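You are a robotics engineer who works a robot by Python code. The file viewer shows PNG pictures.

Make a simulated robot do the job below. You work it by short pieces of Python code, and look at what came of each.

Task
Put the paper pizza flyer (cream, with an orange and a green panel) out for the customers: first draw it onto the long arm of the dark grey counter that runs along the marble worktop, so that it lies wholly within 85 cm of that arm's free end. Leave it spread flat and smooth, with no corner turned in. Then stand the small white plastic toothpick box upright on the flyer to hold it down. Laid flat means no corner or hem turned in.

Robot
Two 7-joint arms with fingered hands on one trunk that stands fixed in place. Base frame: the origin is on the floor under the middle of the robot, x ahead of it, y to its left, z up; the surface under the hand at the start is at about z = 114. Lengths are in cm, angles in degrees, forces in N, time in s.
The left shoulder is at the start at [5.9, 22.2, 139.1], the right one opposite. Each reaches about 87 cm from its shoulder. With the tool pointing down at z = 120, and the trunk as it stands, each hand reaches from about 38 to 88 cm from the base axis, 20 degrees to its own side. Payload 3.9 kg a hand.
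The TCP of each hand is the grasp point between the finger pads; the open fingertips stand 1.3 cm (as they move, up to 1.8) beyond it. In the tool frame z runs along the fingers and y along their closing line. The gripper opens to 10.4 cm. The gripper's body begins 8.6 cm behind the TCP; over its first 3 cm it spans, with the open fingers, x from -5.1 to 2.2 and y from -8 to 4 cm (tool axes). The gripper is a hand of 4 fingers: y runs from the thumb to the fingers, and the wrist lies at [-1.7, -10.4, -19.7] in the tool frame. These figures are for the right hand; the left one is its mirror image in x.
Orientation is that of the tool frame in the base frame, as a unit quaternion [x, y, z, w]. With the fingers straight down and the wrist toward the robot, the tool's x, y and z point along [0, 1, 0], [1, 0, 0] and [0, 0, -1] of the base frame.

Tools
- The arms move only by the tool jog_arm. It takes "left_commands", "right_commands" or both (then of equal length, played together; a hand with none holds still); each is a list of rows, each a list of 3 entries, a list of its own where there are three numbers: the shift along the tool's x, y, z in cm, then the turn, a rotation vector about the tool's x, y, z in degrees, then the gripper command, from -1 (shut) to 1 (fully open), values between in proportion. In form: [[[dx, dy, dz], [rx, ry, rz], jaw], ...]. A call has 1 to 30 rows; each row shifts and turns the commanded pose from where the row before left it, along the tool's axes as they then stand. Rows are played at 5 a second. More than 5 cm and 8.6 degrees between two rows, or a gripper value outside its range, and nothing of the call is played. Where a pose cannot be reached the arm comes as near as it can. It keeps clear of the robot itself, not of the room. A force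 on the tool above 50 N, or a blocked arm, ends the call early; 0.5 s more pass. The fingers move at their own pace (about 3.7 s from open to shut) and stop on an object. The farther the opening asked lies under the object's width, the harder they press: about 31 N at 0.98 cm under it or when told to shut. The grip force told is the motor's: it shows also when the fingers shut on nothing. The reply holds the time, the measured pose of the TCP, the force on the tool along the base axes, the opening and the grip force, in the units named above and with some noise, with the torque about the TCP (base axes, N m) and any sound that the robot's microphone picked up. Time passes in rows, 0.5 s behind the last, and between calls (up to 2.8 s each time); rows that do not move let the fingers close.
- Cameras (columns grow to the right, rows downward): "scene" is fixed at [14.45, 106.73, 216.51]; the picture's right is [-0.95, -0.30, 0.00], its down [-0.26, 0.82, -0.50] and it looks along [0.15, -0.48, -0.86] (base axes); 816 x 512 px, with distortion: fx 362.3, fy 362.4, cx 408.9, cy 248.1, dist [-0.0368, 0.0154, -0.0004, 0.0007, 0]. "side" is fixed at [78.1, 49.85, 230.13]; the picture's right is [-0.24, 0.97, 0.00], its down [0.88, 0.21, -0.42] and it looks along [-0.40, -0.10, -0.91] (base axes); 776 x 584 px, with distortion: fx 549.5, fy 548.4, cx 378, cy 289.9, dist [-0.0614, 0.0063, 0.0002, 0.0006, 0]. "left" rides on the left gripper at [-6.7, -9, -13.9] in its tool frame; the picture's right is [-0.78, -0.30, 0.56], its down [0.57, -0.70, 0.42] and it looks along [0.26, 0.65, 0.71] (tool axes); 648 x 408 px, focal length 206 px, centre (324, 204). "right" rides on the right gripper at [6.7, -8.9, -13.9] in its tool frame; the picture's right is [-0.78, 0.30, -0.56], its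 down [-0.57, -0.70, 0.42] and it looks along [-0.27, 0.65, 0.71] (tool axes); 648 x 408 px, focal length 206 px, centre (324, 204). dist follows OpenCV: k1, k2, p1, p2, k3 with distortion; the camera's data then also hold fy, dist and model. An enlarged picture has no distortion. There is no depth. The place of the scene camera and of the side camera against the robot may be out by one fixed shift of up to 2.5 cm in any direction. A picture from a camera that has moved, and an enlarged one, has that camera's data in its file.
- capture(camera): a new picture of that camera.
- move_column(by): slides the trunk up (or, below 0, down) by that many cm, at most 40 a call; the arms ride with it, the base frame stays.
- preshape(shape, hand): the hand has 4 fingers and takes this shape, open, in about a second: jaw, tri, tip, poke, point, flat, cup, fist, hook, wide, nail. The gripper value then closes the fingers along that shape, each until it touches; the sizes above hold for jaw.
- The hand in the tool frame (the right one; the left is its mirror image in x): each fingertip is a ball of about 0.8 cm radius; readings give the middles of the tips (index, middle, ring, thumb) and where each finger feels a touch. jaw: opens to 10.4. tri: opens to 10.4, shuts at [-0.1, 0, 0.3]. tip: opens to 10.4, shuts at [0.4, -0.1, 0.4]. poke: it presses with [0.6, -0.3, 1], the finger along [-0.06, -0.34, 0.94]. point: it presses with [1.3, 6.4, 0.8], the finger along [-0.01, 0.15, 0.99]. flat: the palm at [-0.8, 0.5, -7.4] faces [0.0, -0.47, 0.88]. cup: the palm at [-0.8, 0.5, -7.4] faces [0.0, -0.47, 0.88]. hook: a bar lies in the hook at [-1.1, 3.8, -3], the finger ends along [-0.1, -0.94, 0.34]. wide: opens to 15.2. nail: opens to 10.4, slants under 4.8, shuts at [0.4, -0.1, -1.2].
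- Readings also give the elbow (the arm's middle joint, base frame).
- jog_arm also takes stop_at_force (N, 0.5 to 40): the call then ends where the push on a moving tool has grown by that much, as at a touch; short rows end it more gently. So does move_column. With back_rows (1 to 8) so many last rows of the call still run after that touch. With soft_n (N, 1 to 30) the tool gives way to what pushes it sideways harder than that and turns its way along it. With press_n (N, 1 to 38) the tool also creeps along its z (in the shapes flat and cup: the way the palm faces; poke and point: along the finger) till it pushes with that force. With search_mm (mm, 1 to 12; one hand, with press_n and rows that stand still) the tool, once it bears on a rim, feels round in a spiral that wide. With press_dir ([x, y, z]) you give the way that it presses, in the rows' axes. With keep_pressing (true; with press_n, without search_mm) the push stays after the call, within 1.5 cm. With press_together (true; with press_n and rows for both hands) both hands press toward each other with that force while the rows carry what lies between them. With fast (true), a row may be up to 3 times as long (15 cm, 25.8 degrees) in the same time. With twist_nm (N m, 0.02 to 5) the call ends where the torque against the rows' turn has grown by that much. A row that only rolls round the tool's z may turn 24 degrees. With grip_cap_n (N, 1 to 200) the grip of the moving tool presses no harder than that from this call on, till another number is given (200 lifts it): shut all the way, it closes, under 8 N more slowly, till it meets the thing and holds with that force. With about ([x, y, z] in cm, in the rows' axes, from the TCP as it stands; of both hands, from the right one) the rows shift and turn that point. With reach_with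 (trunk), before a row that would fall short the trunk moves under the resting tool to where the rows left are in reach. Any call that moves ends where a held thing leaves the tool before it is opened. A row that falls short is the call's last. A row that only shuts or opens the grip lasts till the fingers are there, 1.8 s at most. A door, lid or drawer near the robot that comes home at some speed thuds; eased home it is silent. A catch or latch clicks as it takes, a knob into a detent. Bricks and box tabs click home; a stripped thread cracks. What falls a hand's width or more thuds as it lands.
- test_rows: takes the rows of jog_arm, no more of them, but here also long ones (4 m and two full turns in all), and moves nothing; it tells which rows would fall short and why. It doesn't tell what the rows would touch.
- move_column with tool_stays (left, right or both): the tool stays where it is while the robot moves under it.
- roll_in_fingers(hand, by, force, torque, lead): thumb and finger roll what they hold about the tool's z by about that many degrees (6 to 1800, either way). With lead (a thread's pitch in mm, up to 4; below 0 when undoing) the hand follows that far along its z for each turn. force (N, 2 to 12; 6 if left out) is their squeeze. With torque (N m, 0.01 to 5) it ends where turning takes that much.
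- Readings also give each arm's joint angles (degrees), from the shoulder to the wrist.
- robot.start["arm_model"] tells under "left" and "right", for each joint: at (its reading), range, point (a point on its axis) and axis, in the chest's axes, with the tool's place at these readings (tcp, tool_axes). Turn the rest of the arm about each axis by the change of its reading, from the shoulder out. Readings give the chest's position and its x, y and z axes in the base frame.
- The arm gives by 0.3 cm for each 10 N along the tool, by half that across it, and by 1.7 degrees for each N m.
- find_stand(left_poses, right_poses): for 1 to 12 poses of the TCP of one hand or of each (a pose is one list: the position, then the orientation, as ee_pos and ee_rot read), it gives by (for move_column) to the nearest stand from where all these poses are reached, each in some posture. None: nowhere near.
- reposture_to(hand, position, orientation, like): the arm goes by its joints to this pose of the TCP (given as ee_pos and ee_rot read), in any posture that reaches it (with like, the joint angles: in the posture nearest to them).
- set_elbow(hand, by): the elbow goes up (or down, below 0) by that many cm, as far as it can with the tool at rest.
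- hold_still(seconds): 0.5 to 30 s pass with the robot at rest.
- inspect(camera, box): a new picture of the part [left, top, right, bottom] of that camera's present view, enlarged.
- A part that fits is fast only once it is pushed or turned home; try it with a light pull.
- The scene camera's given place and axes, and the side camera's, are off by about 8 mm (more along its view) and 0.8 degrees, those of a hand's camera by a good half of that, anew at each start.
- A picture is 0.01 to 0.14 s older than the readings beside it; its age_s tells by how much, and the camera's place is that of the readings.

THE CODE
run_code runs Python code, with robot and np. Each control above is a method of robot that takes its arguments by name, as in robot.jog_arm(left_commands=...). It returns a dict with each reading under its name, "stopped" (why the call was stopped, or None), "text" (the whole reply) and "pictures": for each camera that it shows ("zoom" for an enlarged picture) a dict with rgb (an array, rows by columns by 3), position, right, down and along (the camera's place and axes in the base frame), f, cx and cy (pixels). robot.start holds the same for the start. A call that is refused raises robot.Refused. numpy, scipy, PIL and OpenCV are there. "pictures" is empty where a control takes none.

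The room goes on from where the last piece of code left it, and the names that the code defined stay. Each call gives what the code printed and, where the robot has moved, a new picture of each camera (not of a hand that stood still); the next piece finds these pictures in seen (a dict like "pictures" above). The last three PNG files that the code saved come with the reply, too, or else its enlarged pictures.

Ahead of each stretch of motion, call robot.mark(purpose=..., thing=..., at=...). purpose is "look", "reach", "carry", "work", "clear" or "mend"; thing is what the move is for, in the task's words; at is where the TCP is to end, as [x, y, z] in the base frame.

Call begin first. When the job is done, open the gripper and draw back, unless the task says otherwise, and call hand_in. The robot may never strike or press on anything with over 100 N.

Request:
begin()

```text
The code runs in /workdir/runs/start0.
t: 0.0
left_ee_pos: [34.43, 45.64, 137.49]
left_ee_rot: [0.707, 0.707, 0.0, 0.0]
left_force: [1.0, -0.5, 0.8]
left_torque: [-0.01, -0.03, -0.01]
left_width: 10.35
left_finger_force: 0.1
left_shape: jaw
left_fingertips: [[-1.16, 5.88, 0.23], [1.07, 5.9, 0.37], [3.5, 6.03, -0.08], [-0.03, -5.95, 0.04]]
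left_joint angles: [-33.4, 68.9, 74.4, 134.2, 94.8, -95.3, 18.9]
left_elbow: [-1.98, 49.45, 133.34]
right_ee_pos: [50.84, 3.46, 140.34]
right_ee_rot: [0.706, 0.708, 0.001, 0.0]
right_force: [-0.8, 0.4, 0.1]
right_torque: [-0.02, 0.02, 0.01]
right_width: 10.35
right_finger_force: 0.0
right_shape: jaw
right_fingertips: [[1.25, 5.85, 0.32], [-1.08, 6.03, 0.37], [-3.47, 5.87, -0.01], [0.02, -5.94, 0.07]]
right_joint angles: [104.3, 47.7, -61.5, 94.8, -102.4, 94.9, -111.9]
right_elbow: [34.34, -31.13, 152.71]
trunk travel left (down, up): [-84.0, 10.0]
chest position: [0.02, -0.02, 138.73]
chest axes: [[1.0, 0.0002, -0.0001], [-0.0002, 1.0, -0.0002], [0.0001, 0.0002, 1.0]]
at 0 s; pictures: scene, right, left, side
```

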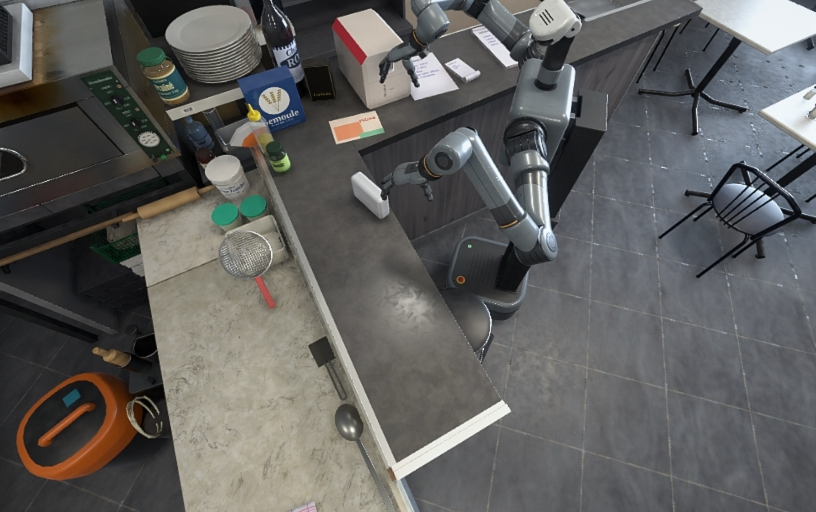

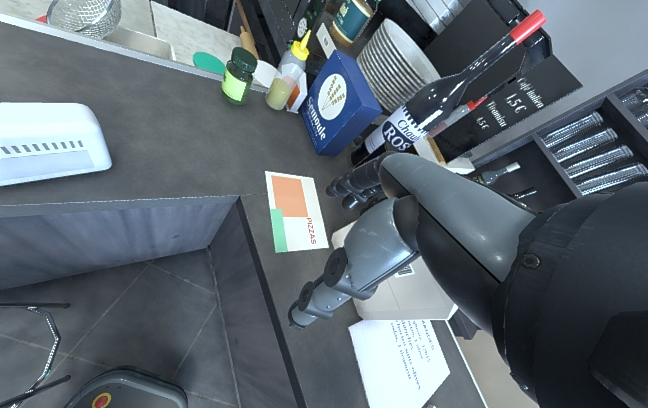

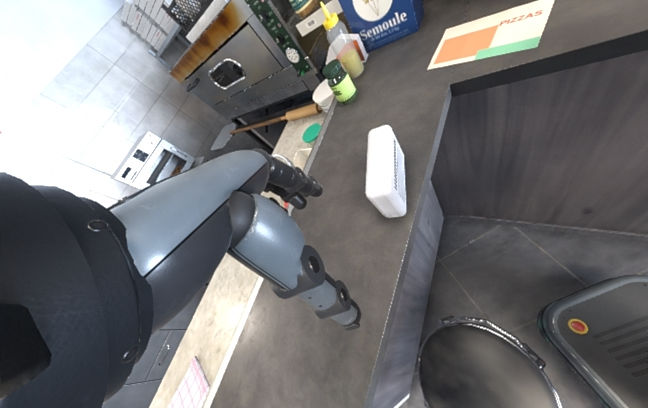

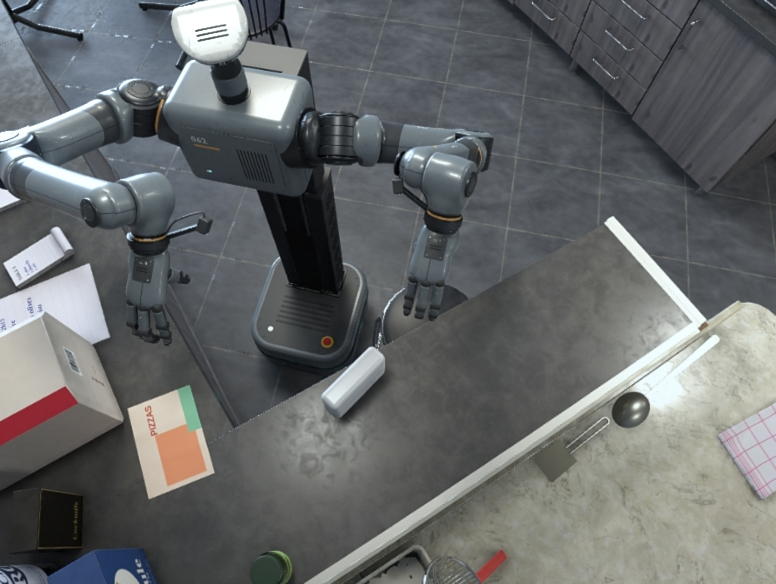

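```python
from PIL import Image
import json
S=robot.start
print(S.keys())
for k,v in S['pictures'].items():
    print(k,{a:b for a,b in v.items() if a!='rgb'})
print(S['arm_model'])
def zoom(cam,box,name):
    r=robot.inspect(camera=cam,box=box)
    p=r['pictures']['zoom']
    Image.fromarray(p['rgb']).save(name)
    print(name,p['rgb'].shape,{a:b for a,b in p.items() if a!='rgb'})
    return p
z1=zoom('side',[100,320,420,560],'z1.png')
z2=zoom('scene',[300,90,460,230],'z2.png')
z3=zoom('left',[330,100,450,230],'z3.png')
```

```text
dict_keys(['stopped', 'text', 't', 'left_ee_pos', 'left_ee_rot', 'left_force', 'left_torque', 'left_width', 'left_finger_force', 'left_shape', 'left_fingertips', 'left_joint angles', 'left_elbow', 'right_ee_pos', 'right_ee_rot', 'right_force', 'right_torque', 'right_width', 'right_finger_force', 'right_shape', 'right_fingertips', 'right_joint angles', 'right_elbow', 'trunk travel left (down, up)', 'chest position', 'chest axes', 'pictures', 'arm_model'])
scene {'position': array([ 14.45, 106.73, 216.51]), 'right': array([-0.9545, -0.2983,  0.    ]), 'down': array([-0.2578,  0.825 , -0.5029]), 'along': array([ 0.15  , -0.48  , -0.8644]), 'f': 362.3, 'cx': 408.9, 'cy': 248.1, 'fy': 362.4, 'dist': array([-0.0368,  0.0154, -0.0004,  0.0007,  0.    ]), 'model': 'radial', 'age_s': 0.041}
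right {'position': array([ 41.86,  10.19, 154.37]), 'right': array([ 0.2973, -0.7756,  0.5568]), 'down': array([-0.7   , -0.5736, -0.4254]), 'along': array([ 0.6493, -0.2632, -0.7135]), 'f': 206.0, 'cx': 324.0, 'cy': 204.0, 'age_s': 0.03}
left {'position': array([ 25.35,  38.87, 151.46]), 'right': array([-0.2984, -0.7757, -0.5561]), 'down': array([-0.7003,  0.5738, -0.4245]), 'along': array([ 0.6484,  0.2628, -0.7145]), 'f': 206.0, 'cx': 324.0, 'cy': 204.0, 'age_s': 0.021}
side {'position': array([ 78.1 ,  49.85, 230.13]), 'right': array([-0.2351,  0.972 ,  0.    ]), 'down': array([ 0.8842,  0.2139, -0.4152]), 'along': array([-0.4036, -0.0976, -0.9097]), 'f': 549.5, 'cx': 378.0, 'cy': 289.9, 'fy': 548.4, 'dist': array([-0.0614,  0.0063,  0.0002,  0.0006,  0.    ]), 'model': 'radial', 'age_s': 0.048}
{'left': {'at': [-33.38, 68.92, 74.38, 134.16, 94.82, -95.27, 18.9], 'range': [[-66.0, 170.0], [-23.0, 147.0], [-147.0, 147.0], [2.0, 144.0], [-164.0, 164.0], [-115.0, 115.0], [-172.0, 172.0]], 'point': [[6.98, 15.33, 0.01], [5.85, 22.18, 0.33], [2.89, 30.02, -1.94], [-2.09, 49.57, -5.34], [6.11, 48.86, 2.41], [23.86, 47.2, 18.45], [27.17, 47.2, 14.06]], 'axis': [[0.0, -0.9553, -0.2957], [0.8351, 0.1627, -0.5255], [0.3407, -0.9029, 0.2619], [0.688, 0.0496, -0.724], [-0.697, 0.3229, -0.6403], [-0.2591, -0.946, -0.1949], [-0.6018, 0.0003, 0.7986]], 'slides': [False, False, False, False, False, False, False], 'tcp': [34.3, 45.52, -1.21], 'tool_axes': [[0.0005, 1.0, 0.0], [1.0, -0.0005, 0.0], [0.0, 0.0, -1.0]]}, 'right': {'at': [104.27, 47.71, -61.49, 94.79, -102.36, 94.95, -111.89], 'range': [[-66.0, 170.0], [-23.0, 147.0], [-147.0, 147.0], [2.0, 144.0], [-164.0, 164.0], [-115.0, 115.0], [-172.0, 172.0]], 'point': [[6.98, -15.37, 0.01], [8.97, -21.57, 2.45], [16.21, -25.24, 5.51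], [34.05, -31.13, 13.62], [39.27, -22.08, 17.95], [40.36, 1.64, 21.3], [43.66, 1.65, 16.91]], 'axis': [[0.0, -0.9554, 0.2954], [0.2467, -0.2863, -0.9259], [0.8348, -0.4225, 0.353], [-0.4517, -0.1589, 0.8779], [0.244, 0.9245, 0.2929], [-0.7415, 0.3725, -0.558], [0.6016, 0.001, -0.7988]], 'slides': [False, False, False, False, False, False, False], 'tcp': [50.79, 3.34, 1.64], 'tool_axes': [[-0.0009, 1.0, 0.0005], [1.0, 0.0009, -0.0003], [-0.0003, 0.0005, -1.0]]}}
z1.png (584, 776, 3) {'position': array([ 78.1 ,  49.85, 230.13]), 'right': array([-0.2351,  0.972 ,  0.    ]), 'down': array([ 0.8842,  0.2139, -0.4152]), 'along': array([-0.4036, -0.0976, -0.9097]), 'f': 1287.0, 'cx': 674.4, 'cy': -70.7, 'age_s': 0.048}
z2.png (510, 816, 3) {'position': array([ 14.45, 106.73, 216.51]), 'right': array([-0.9545, -0.2983,  0.    ]), 'down': array([-0.2578,  0.825 , -0.5029]), 'along': array([ 0.15  , -0.48  , -0.8644]), 'f': 1306.9, 'cx': 513.6, 'cy': 575.3, 'age_s': 0.041}
z3.png (408, 648, 3) {'position': array([ 25.35,  38.87, 151.46]), 'right': array([-0.2984, -0.7757, -0.5561]), 'down': array([-0.7003,  0.5738, -0.4245]), 'along': array([ 0.6484,  0.2628, -0.7145]), 'f': 646.4, 'cx': 116.9, 'cy': 326.4, 'age_s': 0.021}
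at 0 s; pictures: z1.png, z2.png, z3.png
```

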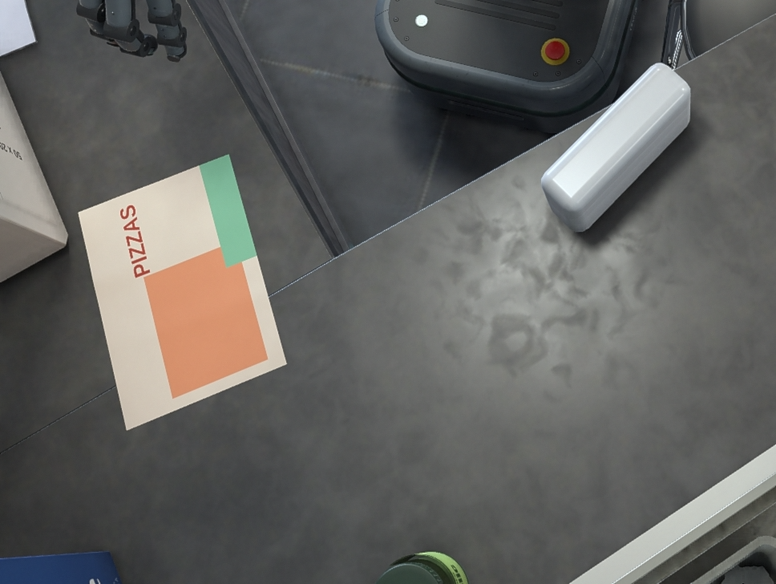

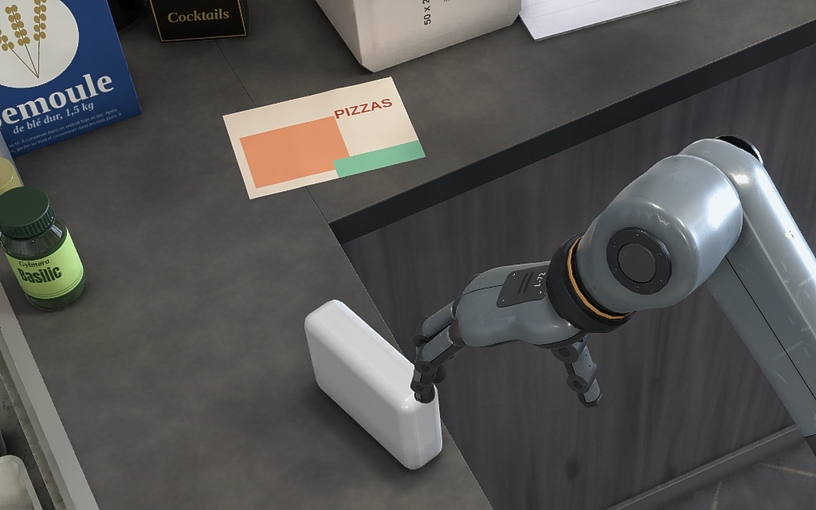

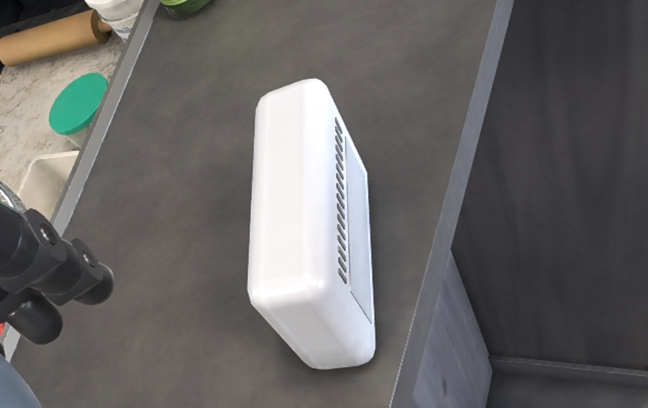

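```python
z4=zoom('scene',[400,10,560,120],'z1.png')
z5=zoom('right',[0,80,160,210],'z2.png')
z6=zoom('scene',[160,80,340,250],'z3.png')
```

```text
z1.png (510, 816, 3) {'position': array([ 14.45, 106.73, 216.51]), 'right': array([-0.9545, -0.2983,  0.    ]), 'down': array([-0.2578,  0.825 , -0.5029]), 'along': array([ 0.15  , -0.48  , -0.8644]), 'f': 1632.6, 'cx': 82.9, 'cy': 1089.4, 'age_s': 0.041}
z2.png (408, 648, 3) {'position': array([ 41.86,  10.19, 154.37]), 'right': array([ 0.2973, -0.7756,  0.5568]), 'down': array([-0.7   , -0.5736, -0.4254]), 'along': array([ 0.6493, -0.2632, -0.7135]), 'f': 646.4, 'cx': 1016.9, 'cy': 389.2, 'age_s': 0.03}
z3.png (510, 816, 3) {'position': array([ 14.45, 106.73, 216.51]), 'right': array([-0.9545, -0.2983,  0.    ]), 'down': array([-0.2578,  0.825 , -0.5029]), 'along': array([ 0.15  , -0.48  , -0.8644]), 'f': 1066.6, 'cx': 883.2, 'cy': 503.9, 'age_s': 0.041}
at 0 s; pictures: z1.png, z2.png, z3.png
```

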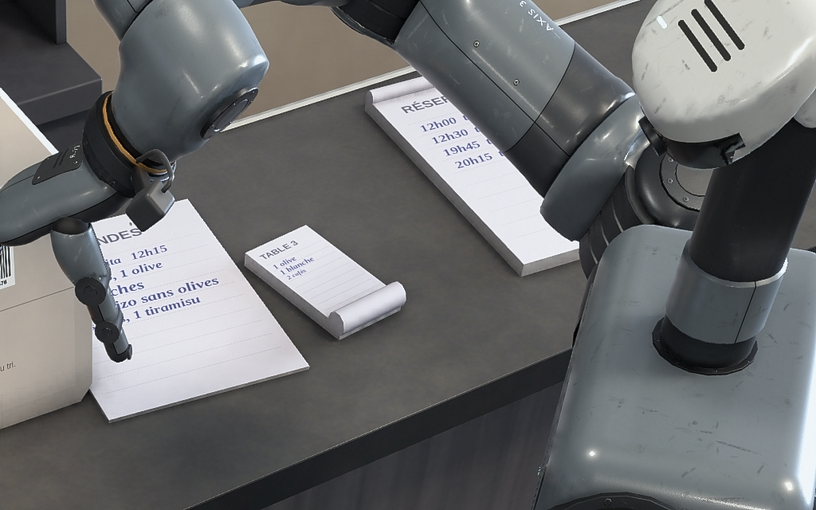

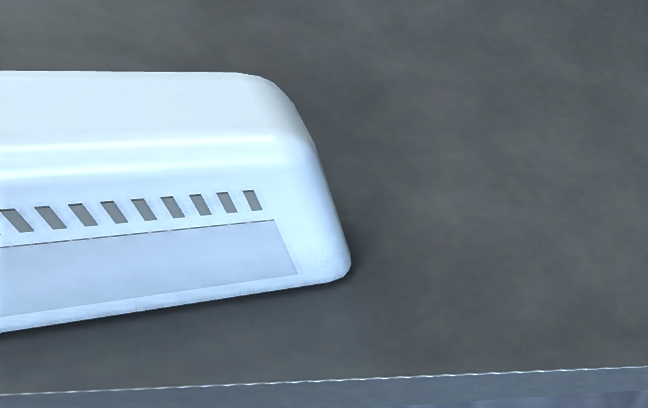

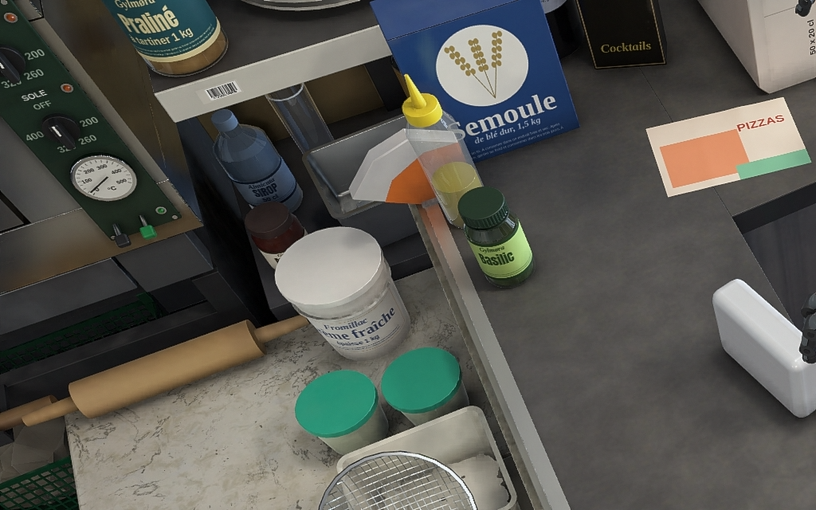

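```python
import cv2
from scipy.spatial.transform import Rotation as R
def ray(p,uv):
    u,v=uv
    if 'dist' in p:
        K=np.array([[p['f'],0,p['cx']],[0,p['fy'],p['cy']],[0,0,1]])
        x,y=cv2.undistortPoints(np.array([[[u,v]]],float),K,np.array(p['dist'])).ravel()
    else:
        x,y=(u-p['cx'])/p['f'],(v-p['cy'])/p['f']
    d=x*np.array(p['right'])+y*np.array(p['down'])+np.array(p['along'])
    return np.array(p['position'],float),d/np.linalg.norm(d)
def onz(p,uv,z):
    o,d=ray(p,uv); return o+d*(z-o[2])/d[2]
def tri(*obs):
    A=np.zeros((3,3));b=np.zeros(3)
    rs=[ray(p,uv) for p,uv in obs]
    for o,d in rs:
        M=np.eye(3)-np.outer(d,d);A+=M;b+=M@o
    X=np.linalg.solve(A,b)
    return X,[round(float(np.linalg.norm(np.cross(X-o,d))),2) for o,d in rs]
def proj(p,X):
    d=np.array(X,float)-p['position']
    x=d@p['right']/(d@p['along']);y=d@p['down']/(d@p['along'])
    if 'dist' in p:
        k1,k2,p1,p2,k3=p['dist'];r2=x*x+y*y;s=1+k1*r2+k2*r2*r2
        x,y=x*s+2*p1*x*y+p2*(r2+2*x*x),y*s+p1*(r2+2*y*y)+2*p2*x*y
        return np.array([p['f']*x+p['cx'],p['fy']*y+p['cy']])
    return np.array([p['f']*x+p['cx'],p['f']*y+p['cy']])
np.set_printoptions(precision=2,suppress=True)
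zr=zoom('right',[230,150,350,270],'z1.png')
zl=zoom('left',[410,0,570,110],'z2.png')
zs=zoom('side',[560,190,776,370],'z3.png')
```

```text
z1.png (408, 648, 3) {'position': array([ 41.86,  10.19, 154.37]), 'right': array([ 0.3 , -0.78,  0.56]), 'down': array([-0.7 , -0.57, -0.43]), 'along': array([ 0.65, -0.26, -0.71]), 'f': 700.3, 'cx': 439.6, 'cy': 183.6, 'age_s': 0.03}
z2.png (408, 648, 3) {'position': array([ 25.35,  38.87, 151.46]), 'right': array([-0.3 , -0.78, -0.56]), 'down': array([-0.7 ,  0.57, -0.42]), 'along': array([ 0.65,  0.26, -0.71]), 'f': 763.9, 'cx': -291.7, 'cy': 756.7, 'age_s': 0.021}
z3.png (584, 776, 3) {'position': array([ 78.1 ,  49.85, 230.13]), 'right': array([-0.24,  0.97,  0.  ]), 'down': array([ 0.88,  0.21, -0.42]), 'along': array([-0.4 , -0.1 , -0.91]), 'f': 1718.8, 'cx': -540.3, 'cy': 324.1, 'age_s': 0.048}
at 0 s; pictures: z1.png, z2.png, z3.png
```

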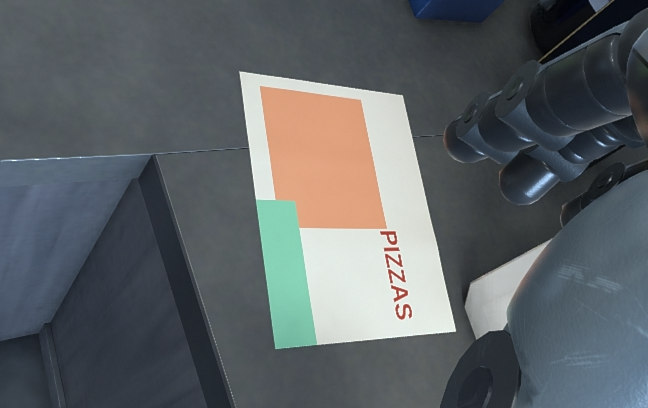

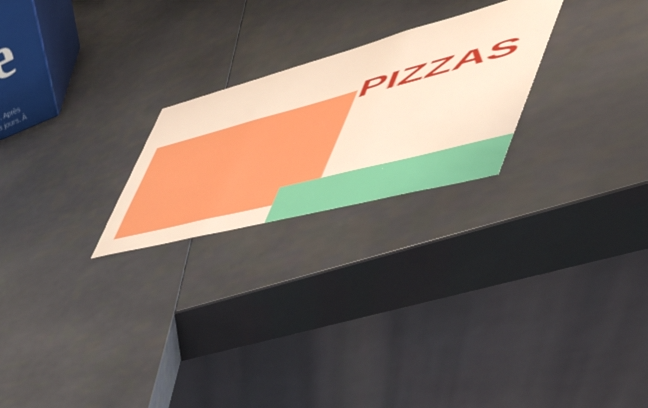

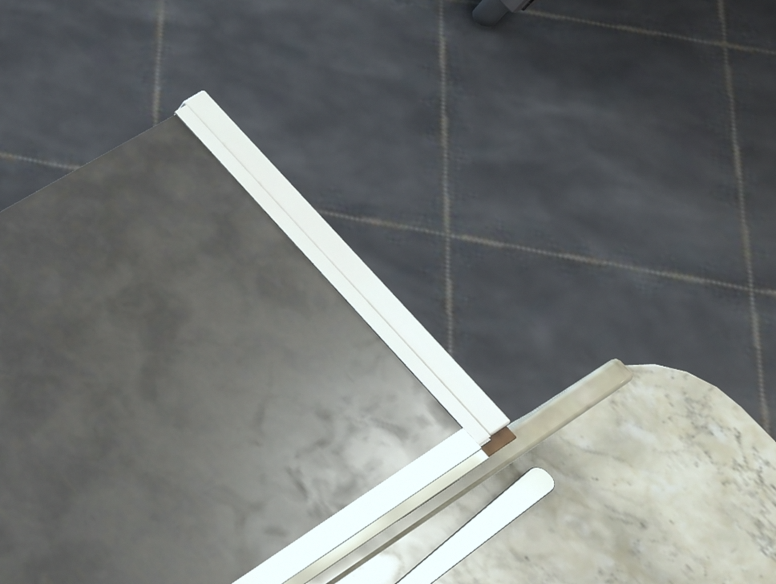

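```python
P=S['pictures']
# corners: A green corner, B orange/green side corner, C orange far, D pizzas far
obs={'A':[(z1,(229,154)),(z2,(426,156.5)),(zr,(275.5,348.5)),(zl,(499,174.5))],
'B':[(z1,(286.5,364)),(z2,(249.5,198.5)),(zr,(239,71)),(zl,(91,258))],
'C':[(z1,(127,430)),(z2,(222.5,116)),(zr,(403,95)),(zl,(163,108))],
'D':[(z1,(78.5,212)),(z2,(390.5,77)),(zr,(456,331))],
'inner':[(z2,(328.5,223)),(zr,(155,153.5)),(zl,(175.5,312.5))]}
for k,o in obs.items():
    print(k,tri(*o))
    for p,uv in o: print('    ',onz(p,uv,114))
    if len(o)==4 or k=='inner': print('  hands',tri(*o[-2:]))
print('end')
for uv in [(176,114),(203,91),(464,429),(510,424),(0,210),(235,583)]: print(uv,onz(zs,uv,114))
for uv in [(502,401),(510,410),(389,468),(398,479)]: print(uv,onz(P['scene'],uv,114))
print('edge')
for uv in [(340,256),(776,12),(0,452),(776,445),(572,583)]: print(uv,onz(z1,uv,114))
for uv in [(497,0),(391,408)]: print(uv,onz(z3,uv,114))
for uv in [(0,394),(648,366)]: print(uv,onz(z5,uv,114))
```

```text
A (array([ 58.24,   2.07, 114.89]), [1.16, 0.9, 1.21, 0.13])
     [ 58.25   2.95 114.  ]
     [ 57.68   1.14 114.  ]
     [ 59.6    0.93 114.  ]
     [ 59.19   0.99 114.  ]
  hands (array([ 59.54,   0.82, 113.79]), [0.15, 0.15])
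B (array([ 74.3 ,  13.52, 114.64]), [1.27, 0.69, 1.11, 0.31])
     [ 74.33  14.64 114.  ]
     [ 73.9   13.03 114.  ]
     [ 75.81  12.76 114.  ]
     [ 75.37  12.69 114.  ]
  hands (array([ 75.63,  12.68, 113.99]), [0.16, 0.16])
C (array([ 82.23,   2.51, 114.84]), [1.22, 0.66, 1.1, 0.26])
     [ 82.48   3.47 114.  ]
     [ 82.01   1.86 114.  ]
     [ 84.2    1.39 114.  ]
     [ 83.61   1.35 114.  ]
  hands (array([ 83.9 ,   1.34, 114.03]), [0.2, 0.2])
D (array([ 66.22,  -8.72, 115.22]), [1.02, 0.79, 1.04])
     [ 66.44  -8.24 114.  ]
     [ 65.99 -10.08 114.  ]
     [ 67.87 -10.36 114.  ]
inner (array([ 65.23,  13.71, 114.34]), [0.95, 0.8, 0.24])
     [ 64.34  13.88 114.  ]
     [ 66.33  13.55 114.  ]
     [ 65.84  13.58 114.  ]
  hands (array([ 66.27,  13.48, 113.81]), [0.17, 0.17])
end
(176, 114) [ -4.33  87.89 114.  ]
(203, 91) [ -6.98  89.82 114.  ]
(464, 429) [ 17.61 109.89 114.  ]
(510, 424) [ 16.43 113.12 114.  ]
(0, 210) [  7.51  75.36 114.  ]
(235, 583) [ 33.13  94.41 114.  ]
(502, 401) [ -5.21  87.13 114.  ]
(510, 410) [ -7.62  88.7  114.  ]
(389, 468) [ 18.37 110.54 114.  ]
(398, 479) [ 15.56 112.08 114.  ]
edge
(340, 256) [ 64.59  16.   114.  ]
(776, 12) [ 32.79  48.97 114.  ]
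(0, 452) [ 86.58  -6.16 114.  ]
(776, 445) [ 70.78  56.85 114.  ]
(572, 583) [ 84.75  42.98 114.  ]
(497, 0) [ 62.78  16.99 114.  ]
(391, 408) [ 41.52  39.11 114.  ]
(0, 394) [ 46.33  34.34 114.  ]
(648, 366) [ 61.92  18.14 114.  ]
at 0 s; pictures: none, as the robot has not moved
```

```python
from scipy.optimize import least_squares
cams=['side','scene','right','left']
def camname(p):
    return min(cams,key=lambda c:np.linalg.norm(P[c]['position']-p['position']))
def adj(p,x):
    q=dict(p);Rm=R.from_rotvec(np.radians(x[3:])).as_matrix()
    q['position']=p['position']+x[:3]
    for k in('right','down','along'):q[k]=Rm@p[k]
    return q
obs2=dict(obs)
obs2['end1']=[(zs,(176,114)),(P['scene'],(502,401))]
obs2['o1']=[(z1,(267.5,359)),(z2,(256,188)),(zr,(260,86)),(zl,(114,239))]
obs2['o2']=[(z1,(173.5,398.5)),(z2,(239.5,137.5)),(zr,(361,99.5)),(zl,(157,149))]
names=list(obs2)
def res(x):
    r=[]
    for i,c in enumerate(cams):
        sp,sa=(1.6,0.6) if i<2 else (0.3,0.3)
        r+=list(x[6*i:6*i+3]/sp)+list(x[6*i+3:6*i+6]/sa)
    r+=list((x[0:3]-x[6:9])/0.9)
    z=x[24]; r.append((z-114)/0.3)
    for j,k in enumerate(names):
        X=np.r_[x[25+2*j:27+2*j],z]
        for p,uv in obs2[k]:
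            i=cams.index(camname(p))
            r+=list((proj(adj(p,x[6*i:6*i+6]),X)-uv)/1.0)
    return np.array(r)
x0=np.r_[np.zeros(24),114,np.concatenate([onz(*obs2[k][-1],114)[:2] for k in names])]
sol=least_squares(res,x0);x=sol.x
CA={c:x[6*i:6*i+6] for i,c in enumerate(cams)}
print(CA,x[24],np.abs(sol.fun).max())
PT={k:x[25+2*j:27+2*j] for j,k in enumerate(names)};print(PT)
def fix(p): return adj(p,CA[camname(p)])
O=PT['inner'];U=PT['end1']-O;print(np.linalg.norm(U));U/=np.linalg.norm(U);N=np.array([U[1],-U[0]]);print(U,N)
def sn(X): X=np.array(X)[:2]-O; return np.array([X@U,X@N])
def xy(s,n): return O+s*U+n*N
for k in PT: print(k,sn(PT[k]))
def ortho(p,z=114,s0=-40,s1=110,n0=-30,n1=45,sc=7):
    ss,nn=np.meshgrid(np.arange(s0,s1,1/sc),np.arange(n0,n1,1/sc))
    X=np.dstack([O[0]+ss*U[0]+nn*N[0],O[1]+ss*U[1]+nn*N[1],np.full_like(ss,z)])
    uv=proj(p,X.reshape(-1,3)).astype(np.float32)
    im=cv2.remap(p['rgb'],uv[0].reshape(ss.shape),uv[1].reshape(ss.shape),cv2.INTER_CUBIC).copy()
    for s in range(s0,s1,10):
        cv2.line(im,(int((s-s0)*sc),0),(int((s-s0)*sc),8),(255,255,0),1);cv2.putText(im,str(s),(int((s-s0)*sc),20),0,0.4,(255,255,0))
        for n in range(n0,n1,10): cv2.circle(im,(int((s-s0)*sc),int((n-n0)*sc)),1,(255,255,0),-1)
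    for n in range(n0,n1,10): cv2.putText(im,str(n),(2,int((n-n0)*sc)+4),0,0.4,(255,255,0))
    return im
Image.fromarray(ortho(fix(P['side']))).save('o1.png')
Image.fromarray(ortho(fix(P['scene']))).save('o2.png')
Image.fromarray(ortho(fix(P['left']))).save('o3.png')
```

```text
{'side': array([ 1.18, -1.27,  0.66, -0.15, -0.01, -0.06]), 'scene': array([ 1.17, -0.97, -0.01,  0.28, -0.25,  0.07]), 'right': array([-0.11,  0.08, -0.08,  0.07,  0.18,  0.01]), 'left': array([0.03, 0.  , 0.07, 0.05, 0.04, 0.15])} 113.99383795399339 0.7908000785283411
{'A': array([59.3 ,  1.09]), 'B': array([75.47, 12.85]), 'C': array([83.68,  1.57]), 'D': array([ 67.53, -10.15]), 'inner': array([65.98, 13.68]), 'end1': array([-3.48, 86.59]), 'o1': array([75.47, 11.11]), 'o2': array([80.38,  4.42])}
100.7039425780618
[-0.69  0.72] [0.72 0.69]
A [ -4.51 -13.52]
B [-7.14  6.3 ]
C [-20.98   4.46]
D [-18.32 -15.31]
inner [0. 0.]
end1 [100.7  -0. ]
o1 [-8.4  5.1]
o2 [-16.64   4.04]
at 0 s; pictures: o1.png, o2.png, o3.png
```

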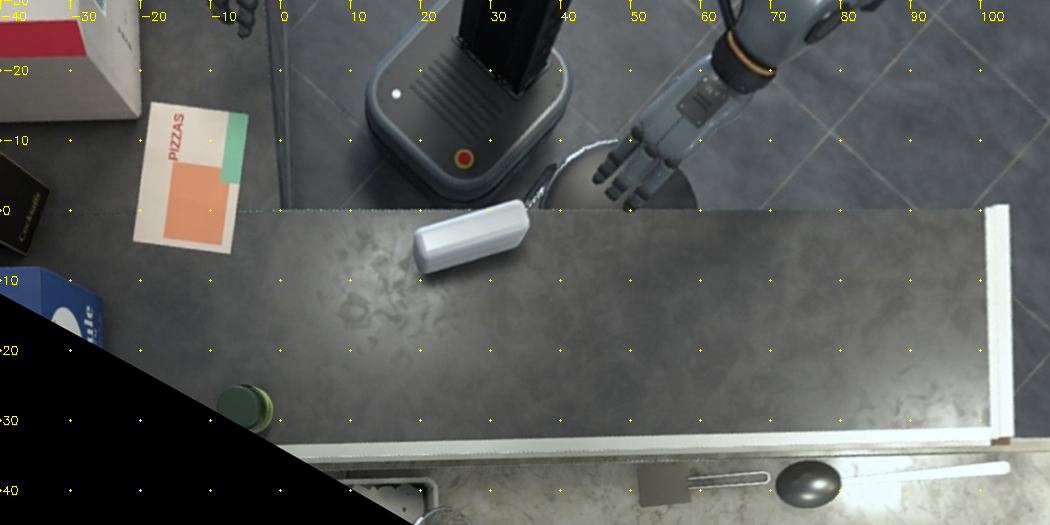

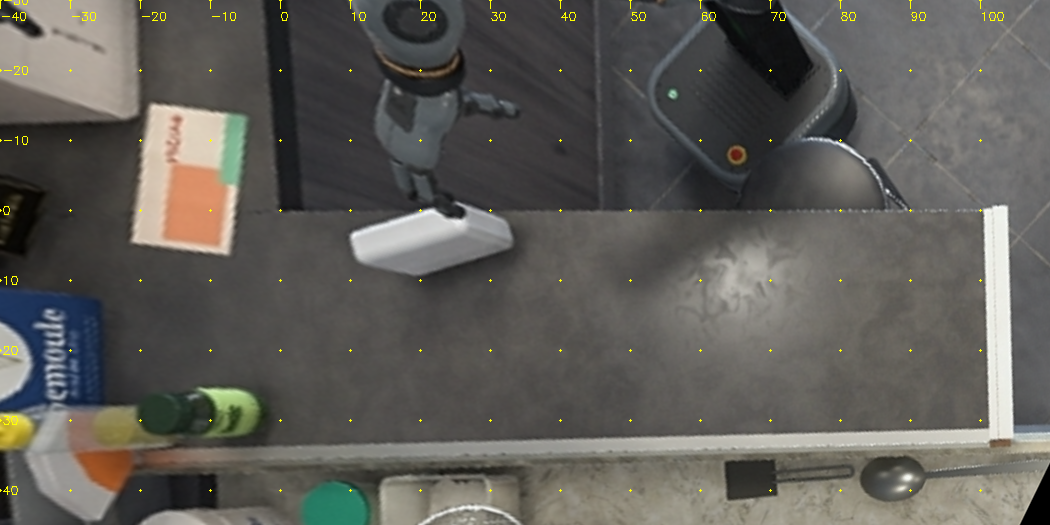

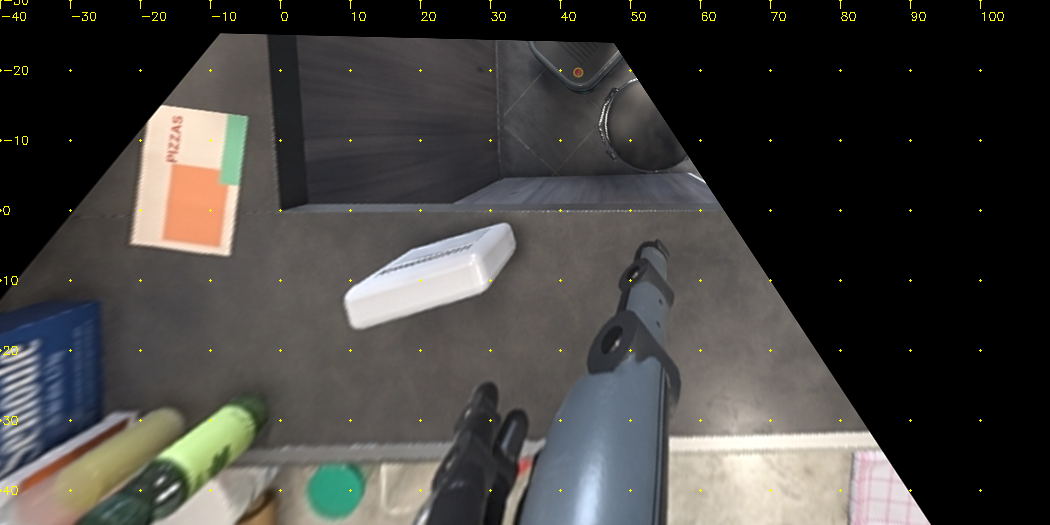

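```python
sil={'z3':(z3,[(257,105),(252,200),(248,290),(280,335),(312,368),(350,367),(373,355),(371,270),(367,175),(345,122),(320,81),(290,84)]),
'z1':(z1,[(542,182),(600,120),(660,63),(688,85),(690,115),(640,173),(585,230),(560,217),(545,197)]),
'z2':(z2,[(305,320),(330,300),(375,330),(441,447),(415,468),(365,429),(318,382),(309,350)]),
'z5':(z5,[(20,71),(120,71),(240,73),(290,100),(320,165),(350,262),(335,281),(150,309),(20,329)])}
def boxcorners(b,r):
    cx,cy,yaw,L,W,H=b[:6]
    c,s=np.cos(np.radians(yaw)),np.sin(np.radians(yaw))
    return np.array([[cx+a*(L/2-r)*c-w*(W/2-r)*s,cy+a*(L/2-r)*s+w*(W/2-r)*c,114+H/2+h*(H/2-r)] for a in(-1,1) for w in(-1,1) for h in(-1,1)])
i=np.arange(400)+.5;ph=np.arccos(1-2*i/400);th=np.pi*(1+5**.5)*i
SPH=np.c_[np.cos(th)*np.sin(ph),np.sin(th)*np.sin(ph),np.cos(ph)]
def hull(p,b):
    pts=(boxcorners(b,b[6])[:,None]+b[6]*SPH[None]).reshape(-1,3)
    return cv2.convexHull(proj(p,pts).T.astype(np.float32).copy())
def rb(b,sil=sil):
    r=[]
    for p,pts in sil.values():
        h=hull(fix(p),b)
        r+=[cv2.pointPolygonTest(h,(float(u),float(v)),True) for u,v in pts]
    return np.array(r)
c=xy(26,5.5)
sb=least_squares(rb,[c[0],c[1],117,15,4.5,9,1],diff_step=1e-3)
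BOX=sb.x;print(BOX,sn(BOX[:2]),np.round(sb.fun,1))
print([sn(q) for q in boxcorners(BOX,0)[::2]])
# heights of neighbours
print('jar top',tri((fix(P['side']),(267,571)),(fix(z6),(482,206)),(fix(P['right']),(245,58))))
print('bottle tip',tri((fix(z6),(407,76)),(fix(P['right']),(309,31)),(fix(P['left']),(322,3))))
print('carton top corner',tri((fix(P['side']),(44,312)),(fix(P['scene']),(372,9))))
for k in ['jar','bottle']: pass
print(sn(tri((fix(P['side']),(267,571)),(fix(z6),(482,206)),(fix(P['right']),(245,58)))[0]),sn(tri((fix(z6),(407,76)),(fix(P['right']),(309,31)),(fix(P['left']),(322,3)))[0]))
zoom('scene',[370,110,570,270],'z1.png');zoom('side',[360,110,520,330],'z2.png');zoom('side',[0,150,260,500],'z3.png');
```

```text
[ 51.64  36.48 149.82  14.86  -1.06  10.09   0.8 ] [26.4   5.35] [-1.3 -1.  -0.2  0.1  0.1 -1.3  1.   0.4  0.5 -1.3  1.3 -2.5  2.3  2.3
  0.2 -1.1 -1.   0.  -0.5  0.7 -0.5 -0.5 -1.6 -1.3  1.3  2.3  0.   0.5
 -1.6  1.7  0.3  0.6  0.1 -0.3  1.  -0.1 -0.9 -1.9]
[array([19.12,  6.91]), array([19.42,  7.93]), array([33.39,  2.76]), array([33.69,  3.78])]
jar top (array([ 89.37,  30.8 , 125.17]), [0.08, 0.05, 0.1])
bottle tip (array([ 99.26,  23.21, 135.26]), [0.07, 0.14, 0.18])
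carton top corner (array([ 62.39,  -5.59, 157.84]), [0.75, 0.75])
[-3.73 28.75] [-16.06  30.67]
z1.png (510, 816, 3) {'position': array([ 14.45, 106.73, 216.51]), 'right': array([-0.95, -0.3 ,  0.  ]), 'down': array([-0.26,  0.82, -0.5 ]), 'along': array([ 0.15, -0.48, -0.86]), 'f': 1144.4, 'cx': 212.8, 'cy': 440.3, 'age_s': 0.041}
z2.png (584, 776, 3) {'position': array([ 78.1 ,  49.85, 230.13]), 'right': array([-0.24,  0.97,  0.  ]), 'down': array([ 0.88,  0.21, -0.42]), 'along': array([-0.4 , -0.1 , -0.91]), 'f': 1440.8, 'cx': 223.6, 'cy': 477.8, 'age_s': 0.048}
z3.png (584, 776, 3) {'position': array([ 78.1 ,  49.85, 230.13]), 'right': array([-0.24,  0.97,  0.  ]), 'down': array([ 0.88,  0.21, -0.42]), 'along': array([-0.4 , -0.1 , -0.91]), 'f': 880.5, 'cx': 674.2, 'cy': 232.5, 'age_s': 0.048}
at 0 s; pictures: z1.png, z2.png, z3.png
```

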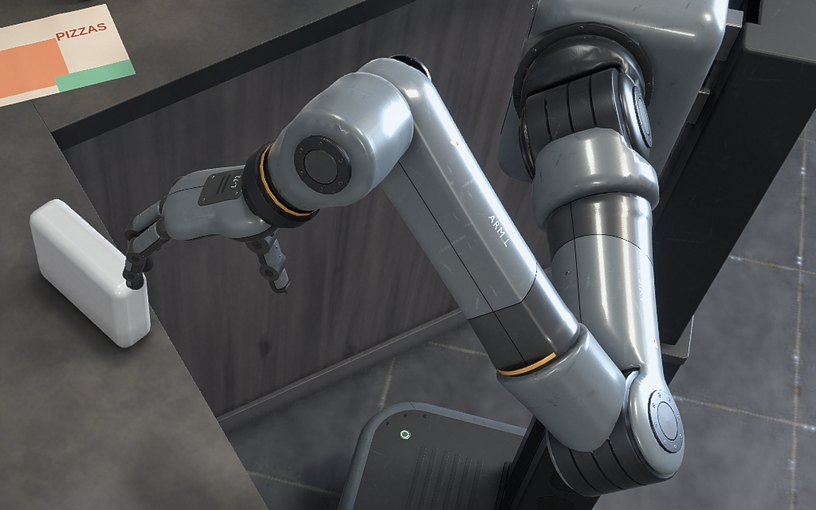

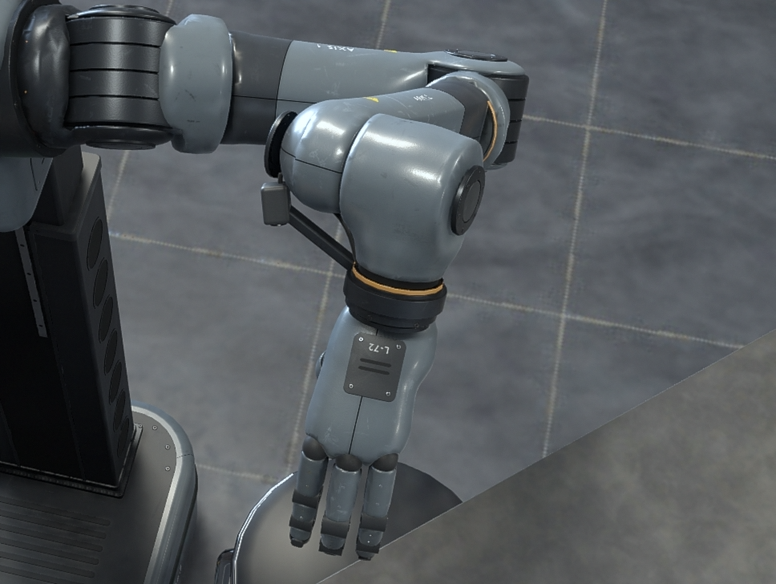

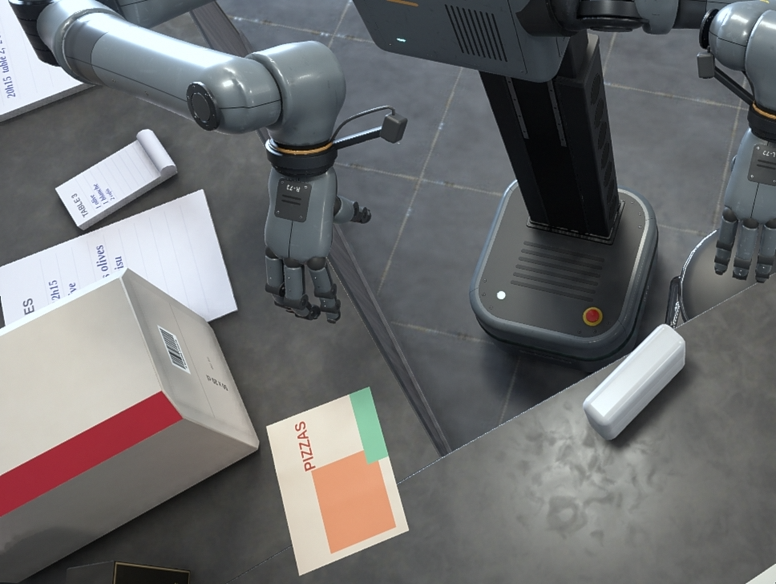

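```python
BOX[4]=2*(abs(BOX[4]/2-BOX[6])+BOX[6]);print(BOX)
from scipy.interpolate import CubicSpline,PchipInterpolator
from scipy.spatial.transform import Slerp
R0=R.from_matrix(np.array([[0,1,0],[1,0,0],[0,0,-1]]).T)
def Rt(yaw,rx=0,ry=0): return R.from_euler('z',yaw,degrees=True)*R0*R.from_rotvec([rx,ry,0],degrees=True)
def rows_from(p,Rc,poses):
    rows=[];p=np.array(p,float)
    for q,Rq,j in poses:
        rows.append([[float(a) for a in Rc.inv().apply(np.array(q)-p)],[float(a) for a in (Rc.inv()*Rq).as_rotvec(degrees=True)],float(j)])
        p,Rc=np.array(q,float),Rq
    return rows
def mx(rows): return len(rows),round(max(np.linalg.norm(r[0]) for r in rows),2),round(max(np.linalg.norm(r[1]) for r in rows),2)
def bez(ps,t):
    ps=[np.array(p,float) for p in ps]
    while len(ps)>1: ps=[a*(1-t)+b*t for a,b in zip(ps,ps[1:])]
    return ps[0]
def dirv(a): return np.array([np.cos(np.radians(a)),np.sin(np.radians(a))])
FC=np.mean([PT[k] for k in 'ABCD'],0);a=PT['B']-PT['A']+PT['C']-PT['D'];PH0=np.degrees(np.arctan2(a[1],a[0]));PH1=np.degrees(np.arctan2(U[1],U[0]))
LEAD=4.0
H0=FC+LEAD*dirv(PH0);print(FC,PH0,PH1,H0,sn(H0))
ctrl=[sn(H0),(-7,17),(12,22),(42,20)]
tt=np.linspace(0,1,400);pp=np.array([bez(ctrl,t) for t in tt]);ll=np.r_[0,np.cumsum(np.linalg.norm(np.diff(pp,axis=0),axis=1))];LEN=ll[-1];print(LEN)
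phi=PchipInterpolator([0,4,12,24,36,50,LEN],[PH0,PH0+3,PH0+24,PH0+62,PH0+86,PH1-0.5,PH1])
def H(l): return xy(np.interp(l,ll,pp[:,0]),np.interp(l,ll,pp[:,1]))
im=ortho(fix(P['side']))
def px(X): s,n=sn(X);return (int((s+40)*7),int((n+30)*7))
for l in np.linspace(0,LEN,12):
    c=H(l)-LEAD*dirv(phi(l));q=[c+a*10*dirv(phi(l))+b*7*dirv(phi(l)+90) for a,b in[(-1,-1),(1,-1),(1,1),(-1,1)]]
    cv2.polylines(im,[np.array([px(v) for v in q])],True,(0,255,255),1)
    for b in(-4.3,4.3): cv2.circle(im,px(H(l)+b*dirv(phi(l)+90)),5,(255,0,0),1)
Image.fromarray(im).save('o1.png')
YOFF=-85
pL=np.array(S['left_ee_pos']);RL=R.from_quat(S['left_ee_rot'])
app=[]
n=16
for t in np.arange(1,n+1)/n:
    app.append((bez([pL,(58,32,139),(H0[0]-2,H0[1]+4,133),(H0[0],H0[1],118)],t),Rt((PH0+YOFF)*min(1,t*1.1)),1))
drag=[(np.r_[H(l),115.3],Rt(phi(l)+YOFF),1) for l in np.linspace(0,LEN,14)]
print(robot.test_rows(left_commands=rows_from(pL,RL,app+drag))['text'])
print(mx(rows_from(pL,RL,app)))
# arm model
AM=S['arm_model']['left']
def fk(q,chest=np.array(S['chest position'])):
    Rm=np.eye(3);t=np.zeros(3);pts=[]
    for qi,q0,pt,ax in zip(q,AM['at'],AM['point'],AM['axis']):
        pt=np.array(pt);pts.append(Rm@pt+t+chest)
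        Ri=R.from_rotvec(np.array(ax)*np.radians(qi-q0)).as_matrix()
        t=t+Rm@(pt-Ri@pt);Rm=Rm@Ri
    return Rm@np.array(AM['tcp'])+t+chest,R.from_matrix(Rm@np.array(AM['tool_axes']).T),pts
def ik(q,p,Rq,chest=np.array(S['chest position'])):
    q=np.array(q,float)
    def e(q):
        a,b,_=fk(q,chest);return np.r_[p-a,(Rq*b.inv()).as_rotvec()*30]
    for it in range(30):
        e0=e(q)
        if np.linalg.norm(e0)<0.01:break
        J=np.array([(e0-e(q+np.eye(7)[i]*0.01))/0.01 for i in range(7)]).T
        q+=J.T@np.linalg.solve(J@J.T+1e-3*np.eye(6),e0)
    return q,np.linalg.norm(e0)
q=np.array(AM['at'])
for p,Rq,j in app+drag:
    q,er=ik(q,p,Rq);pts=fk(q)[2];print(np.round(p),np.round(q),round(er,2),'elbow',np.round(pts[3]),'wrist',np.round(pts[5]))
```

```text
[ 51.64  36.48 149.82  14.86   4.26  10.09   0.8 ]
[71.49  1.34] 36.00277724021253 133.6131065125386 [74.73  3.69] [-13.27  -0.55]
63.55627596925759
every row is in reach
left fingertips at the last pose, as now bent (base frame): [[56.2, 61.4, 115.0], [54.5, 63.0, 114.9], [52.7, 64.6, 115.3], [47.4, 53.3, 115.2]]
(16, np.float64(5.08), np.float64(3.37))
[ 39.  43. 138.] [-32.  77.  68. 131.  95. -89.  21.] 0.01 elbow [  1.  51. 136.] wrist [ 28.  45. 157.]
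[ 43.  40. 138.] [-30.  86.  61. 128.  96. -82.  23.] 0.01 elbow [  3.  51. 140.] wrist [ 33.  43. 157.]
[ 47.  37. 138.] [-28.  95.  55. 124.  98. -75.  23.] 0.0 elbow [  6.  51. 144.] wrist [ 37.  41. 157.]
[ 50.  34. 137.] [-28. 106.  50. 120. 102. -66.  23.] 0.0 elbow [  9.  50. 148.] wrist [ 41.  38. 157.]
[ 54.  31. 137.] [-29. 118.  46. 115. 108. -57.  21.] 0.0 elbow [ 11.  47. 152.] wrist [ 44.  35. 156.]
[ 57.  27. 136.] [-33. 129.  46. 109. 115. -49.  17.] 0.0 elbow [ 15.  44. 156.] wrist [ 48.  33. 156.]
[ 60.  24. 135.] [-39. 138.  49. 102. 121. -44.  13.] 0.0 elbow [ 18.  41. 157.] wrist [ 51.  30. 155.]
[ 63.  21. 134.] [-45. 146.  53.  95. 126. -42.   8.] 0.0 elbow [ 21.  38. 158.] wrist [ 54.  27. 154.]
[ 65.  18. 133.] [-51. 153.  57.  87. 129. -41.   3.] 0.0 elbow [ 24.  36. 157.] wrist [ 57.  25. 152.]
[ 67.  15. 131.] [-57. 159.  61.  79. 131. -42.  -1.] 0.0 elbow [ 27.  33. 156.] wrist [ 60.  22. 151.]
[ 69.  12. 129.] [-63. 165.  65.  71. 133. -43.  -7.] 0.0 elbow [ 29.  31. 154.] wrist [ 62.  20. 149.]
[ 71.  10. 128.] [-68. 172.  69.  62. 134. -44. -12.] 0.0 elbow [ 31.  29. 152.] wrist [ 64.  18. 147.]
[ 72.   8. 125.] [-73. 178.  74.  52. 135. -47. -19.] 0.0 elbow [ 32.  26. 149.] wrist [ 66.  16. 145.]
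[ 73.   6. 123.] [-78. 186.  78.  40. 135. -51. -26.] 0.0 elbow [ 33.  23. 146.] wrist [ 68.  15. 143.]
[ 74.   5. 121.] [-84. 198.  89.  19. 129. -57. -34.] 0.02 elbow [ 34.  18. 142.] wrist [ 69.  14. 140.]
[ 75.   4. 118.] [-93. 200. 119.  21.  96. -58. -32.] 0.44 elbow [ 34.  18. 140.] wrist [ 69.  13. 138.]
[ 75.   4. 115.] [-96. 201. 125.  21.  90. -56. -32.] 0.59 elbow [ 34.  18. 138.] wrist [ 68.  13. 135.]
[ 77.   8. 115.] [-100.  194.  123.   29.   88.  -55.  -28.] 1.56 elbow [ 34.  21. 137.] wrist [ 69.  17. 135.]
[ 78.  13. 115.] [-98. 195. 119.  21.  88. -52. -20.] 0.47 elbow [ 34.  21. 138.] wrist [ 69.  20. 135.]
[ 78.  18. 115.] [-93. 202. 119.   2.  87. -50. -15.] 0.0 elbow [ 34.  17. 139.] wrist [ 68.  22. 135.]
[ 77.  23. 115.] [-91. 207. 116. -11.  83. -47.  -3.] 0.0 elbow [ 33.  14. 139.] wrist [ 66.  24. 135.]
[ 75.  27. 115.] [-91. 210. 113. -20.  80. -47.   9.] 0.0 elbow [ 33.  13. 139.] wrist [ 65.  26. 135.]
[ 73.  32. 115.] [-92. 211. 111. -26.  78. -47.  17.] 0.0 elbow [ 32.  12. 138.] wrist [ 63.  29. 135.]
[ 71.  36. 115.] [-92. 212. 110. -33.  78. -48.  21.] 0.0 elbow [ 32.  12. 138.] wrist [ 61.  31. 135.]
[ 68.  40. 115.] [-92. 212. 110. -39.  78. -47.  21.] 0.01 elbow [ 32.  12. 138.] wrist [ 59.  34. 135.]
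[ 65.  44. 115.] [-92. 211. 111. -44.  79. -47.  19.] 0.01 elbow [ 32.  12. 138.] wrist [ 57.  38. 135.]
[ 62.  48. 115.] [-91. 210. 113. -50.  81. -46.  14.] 0.0 elbow [ 33.  13. 139.] wrist [ 54.  41. 135.]
[ 59.  51. 115.] [-90. 207. 115. -54.  85. -45.   4.] 0.0 elbow [ 33.  14. 140.] wrist [ 50.  44. 135.]
[ 55.  55. 115.] [-89. 203. 117. -58.  88. -44.  -5.] 0.0 elbow [ 33.  16. 141.] wrist [ 47.  48. 135.]
[ 51.  58. 115.] [-88. 198. 119. -61.  92. -44. -14.] 0.0 elbow [ 34.  18. 142.] wrist [ 43.  51. 135.]
at 0 s; pictures: scene, side, o1.png
```

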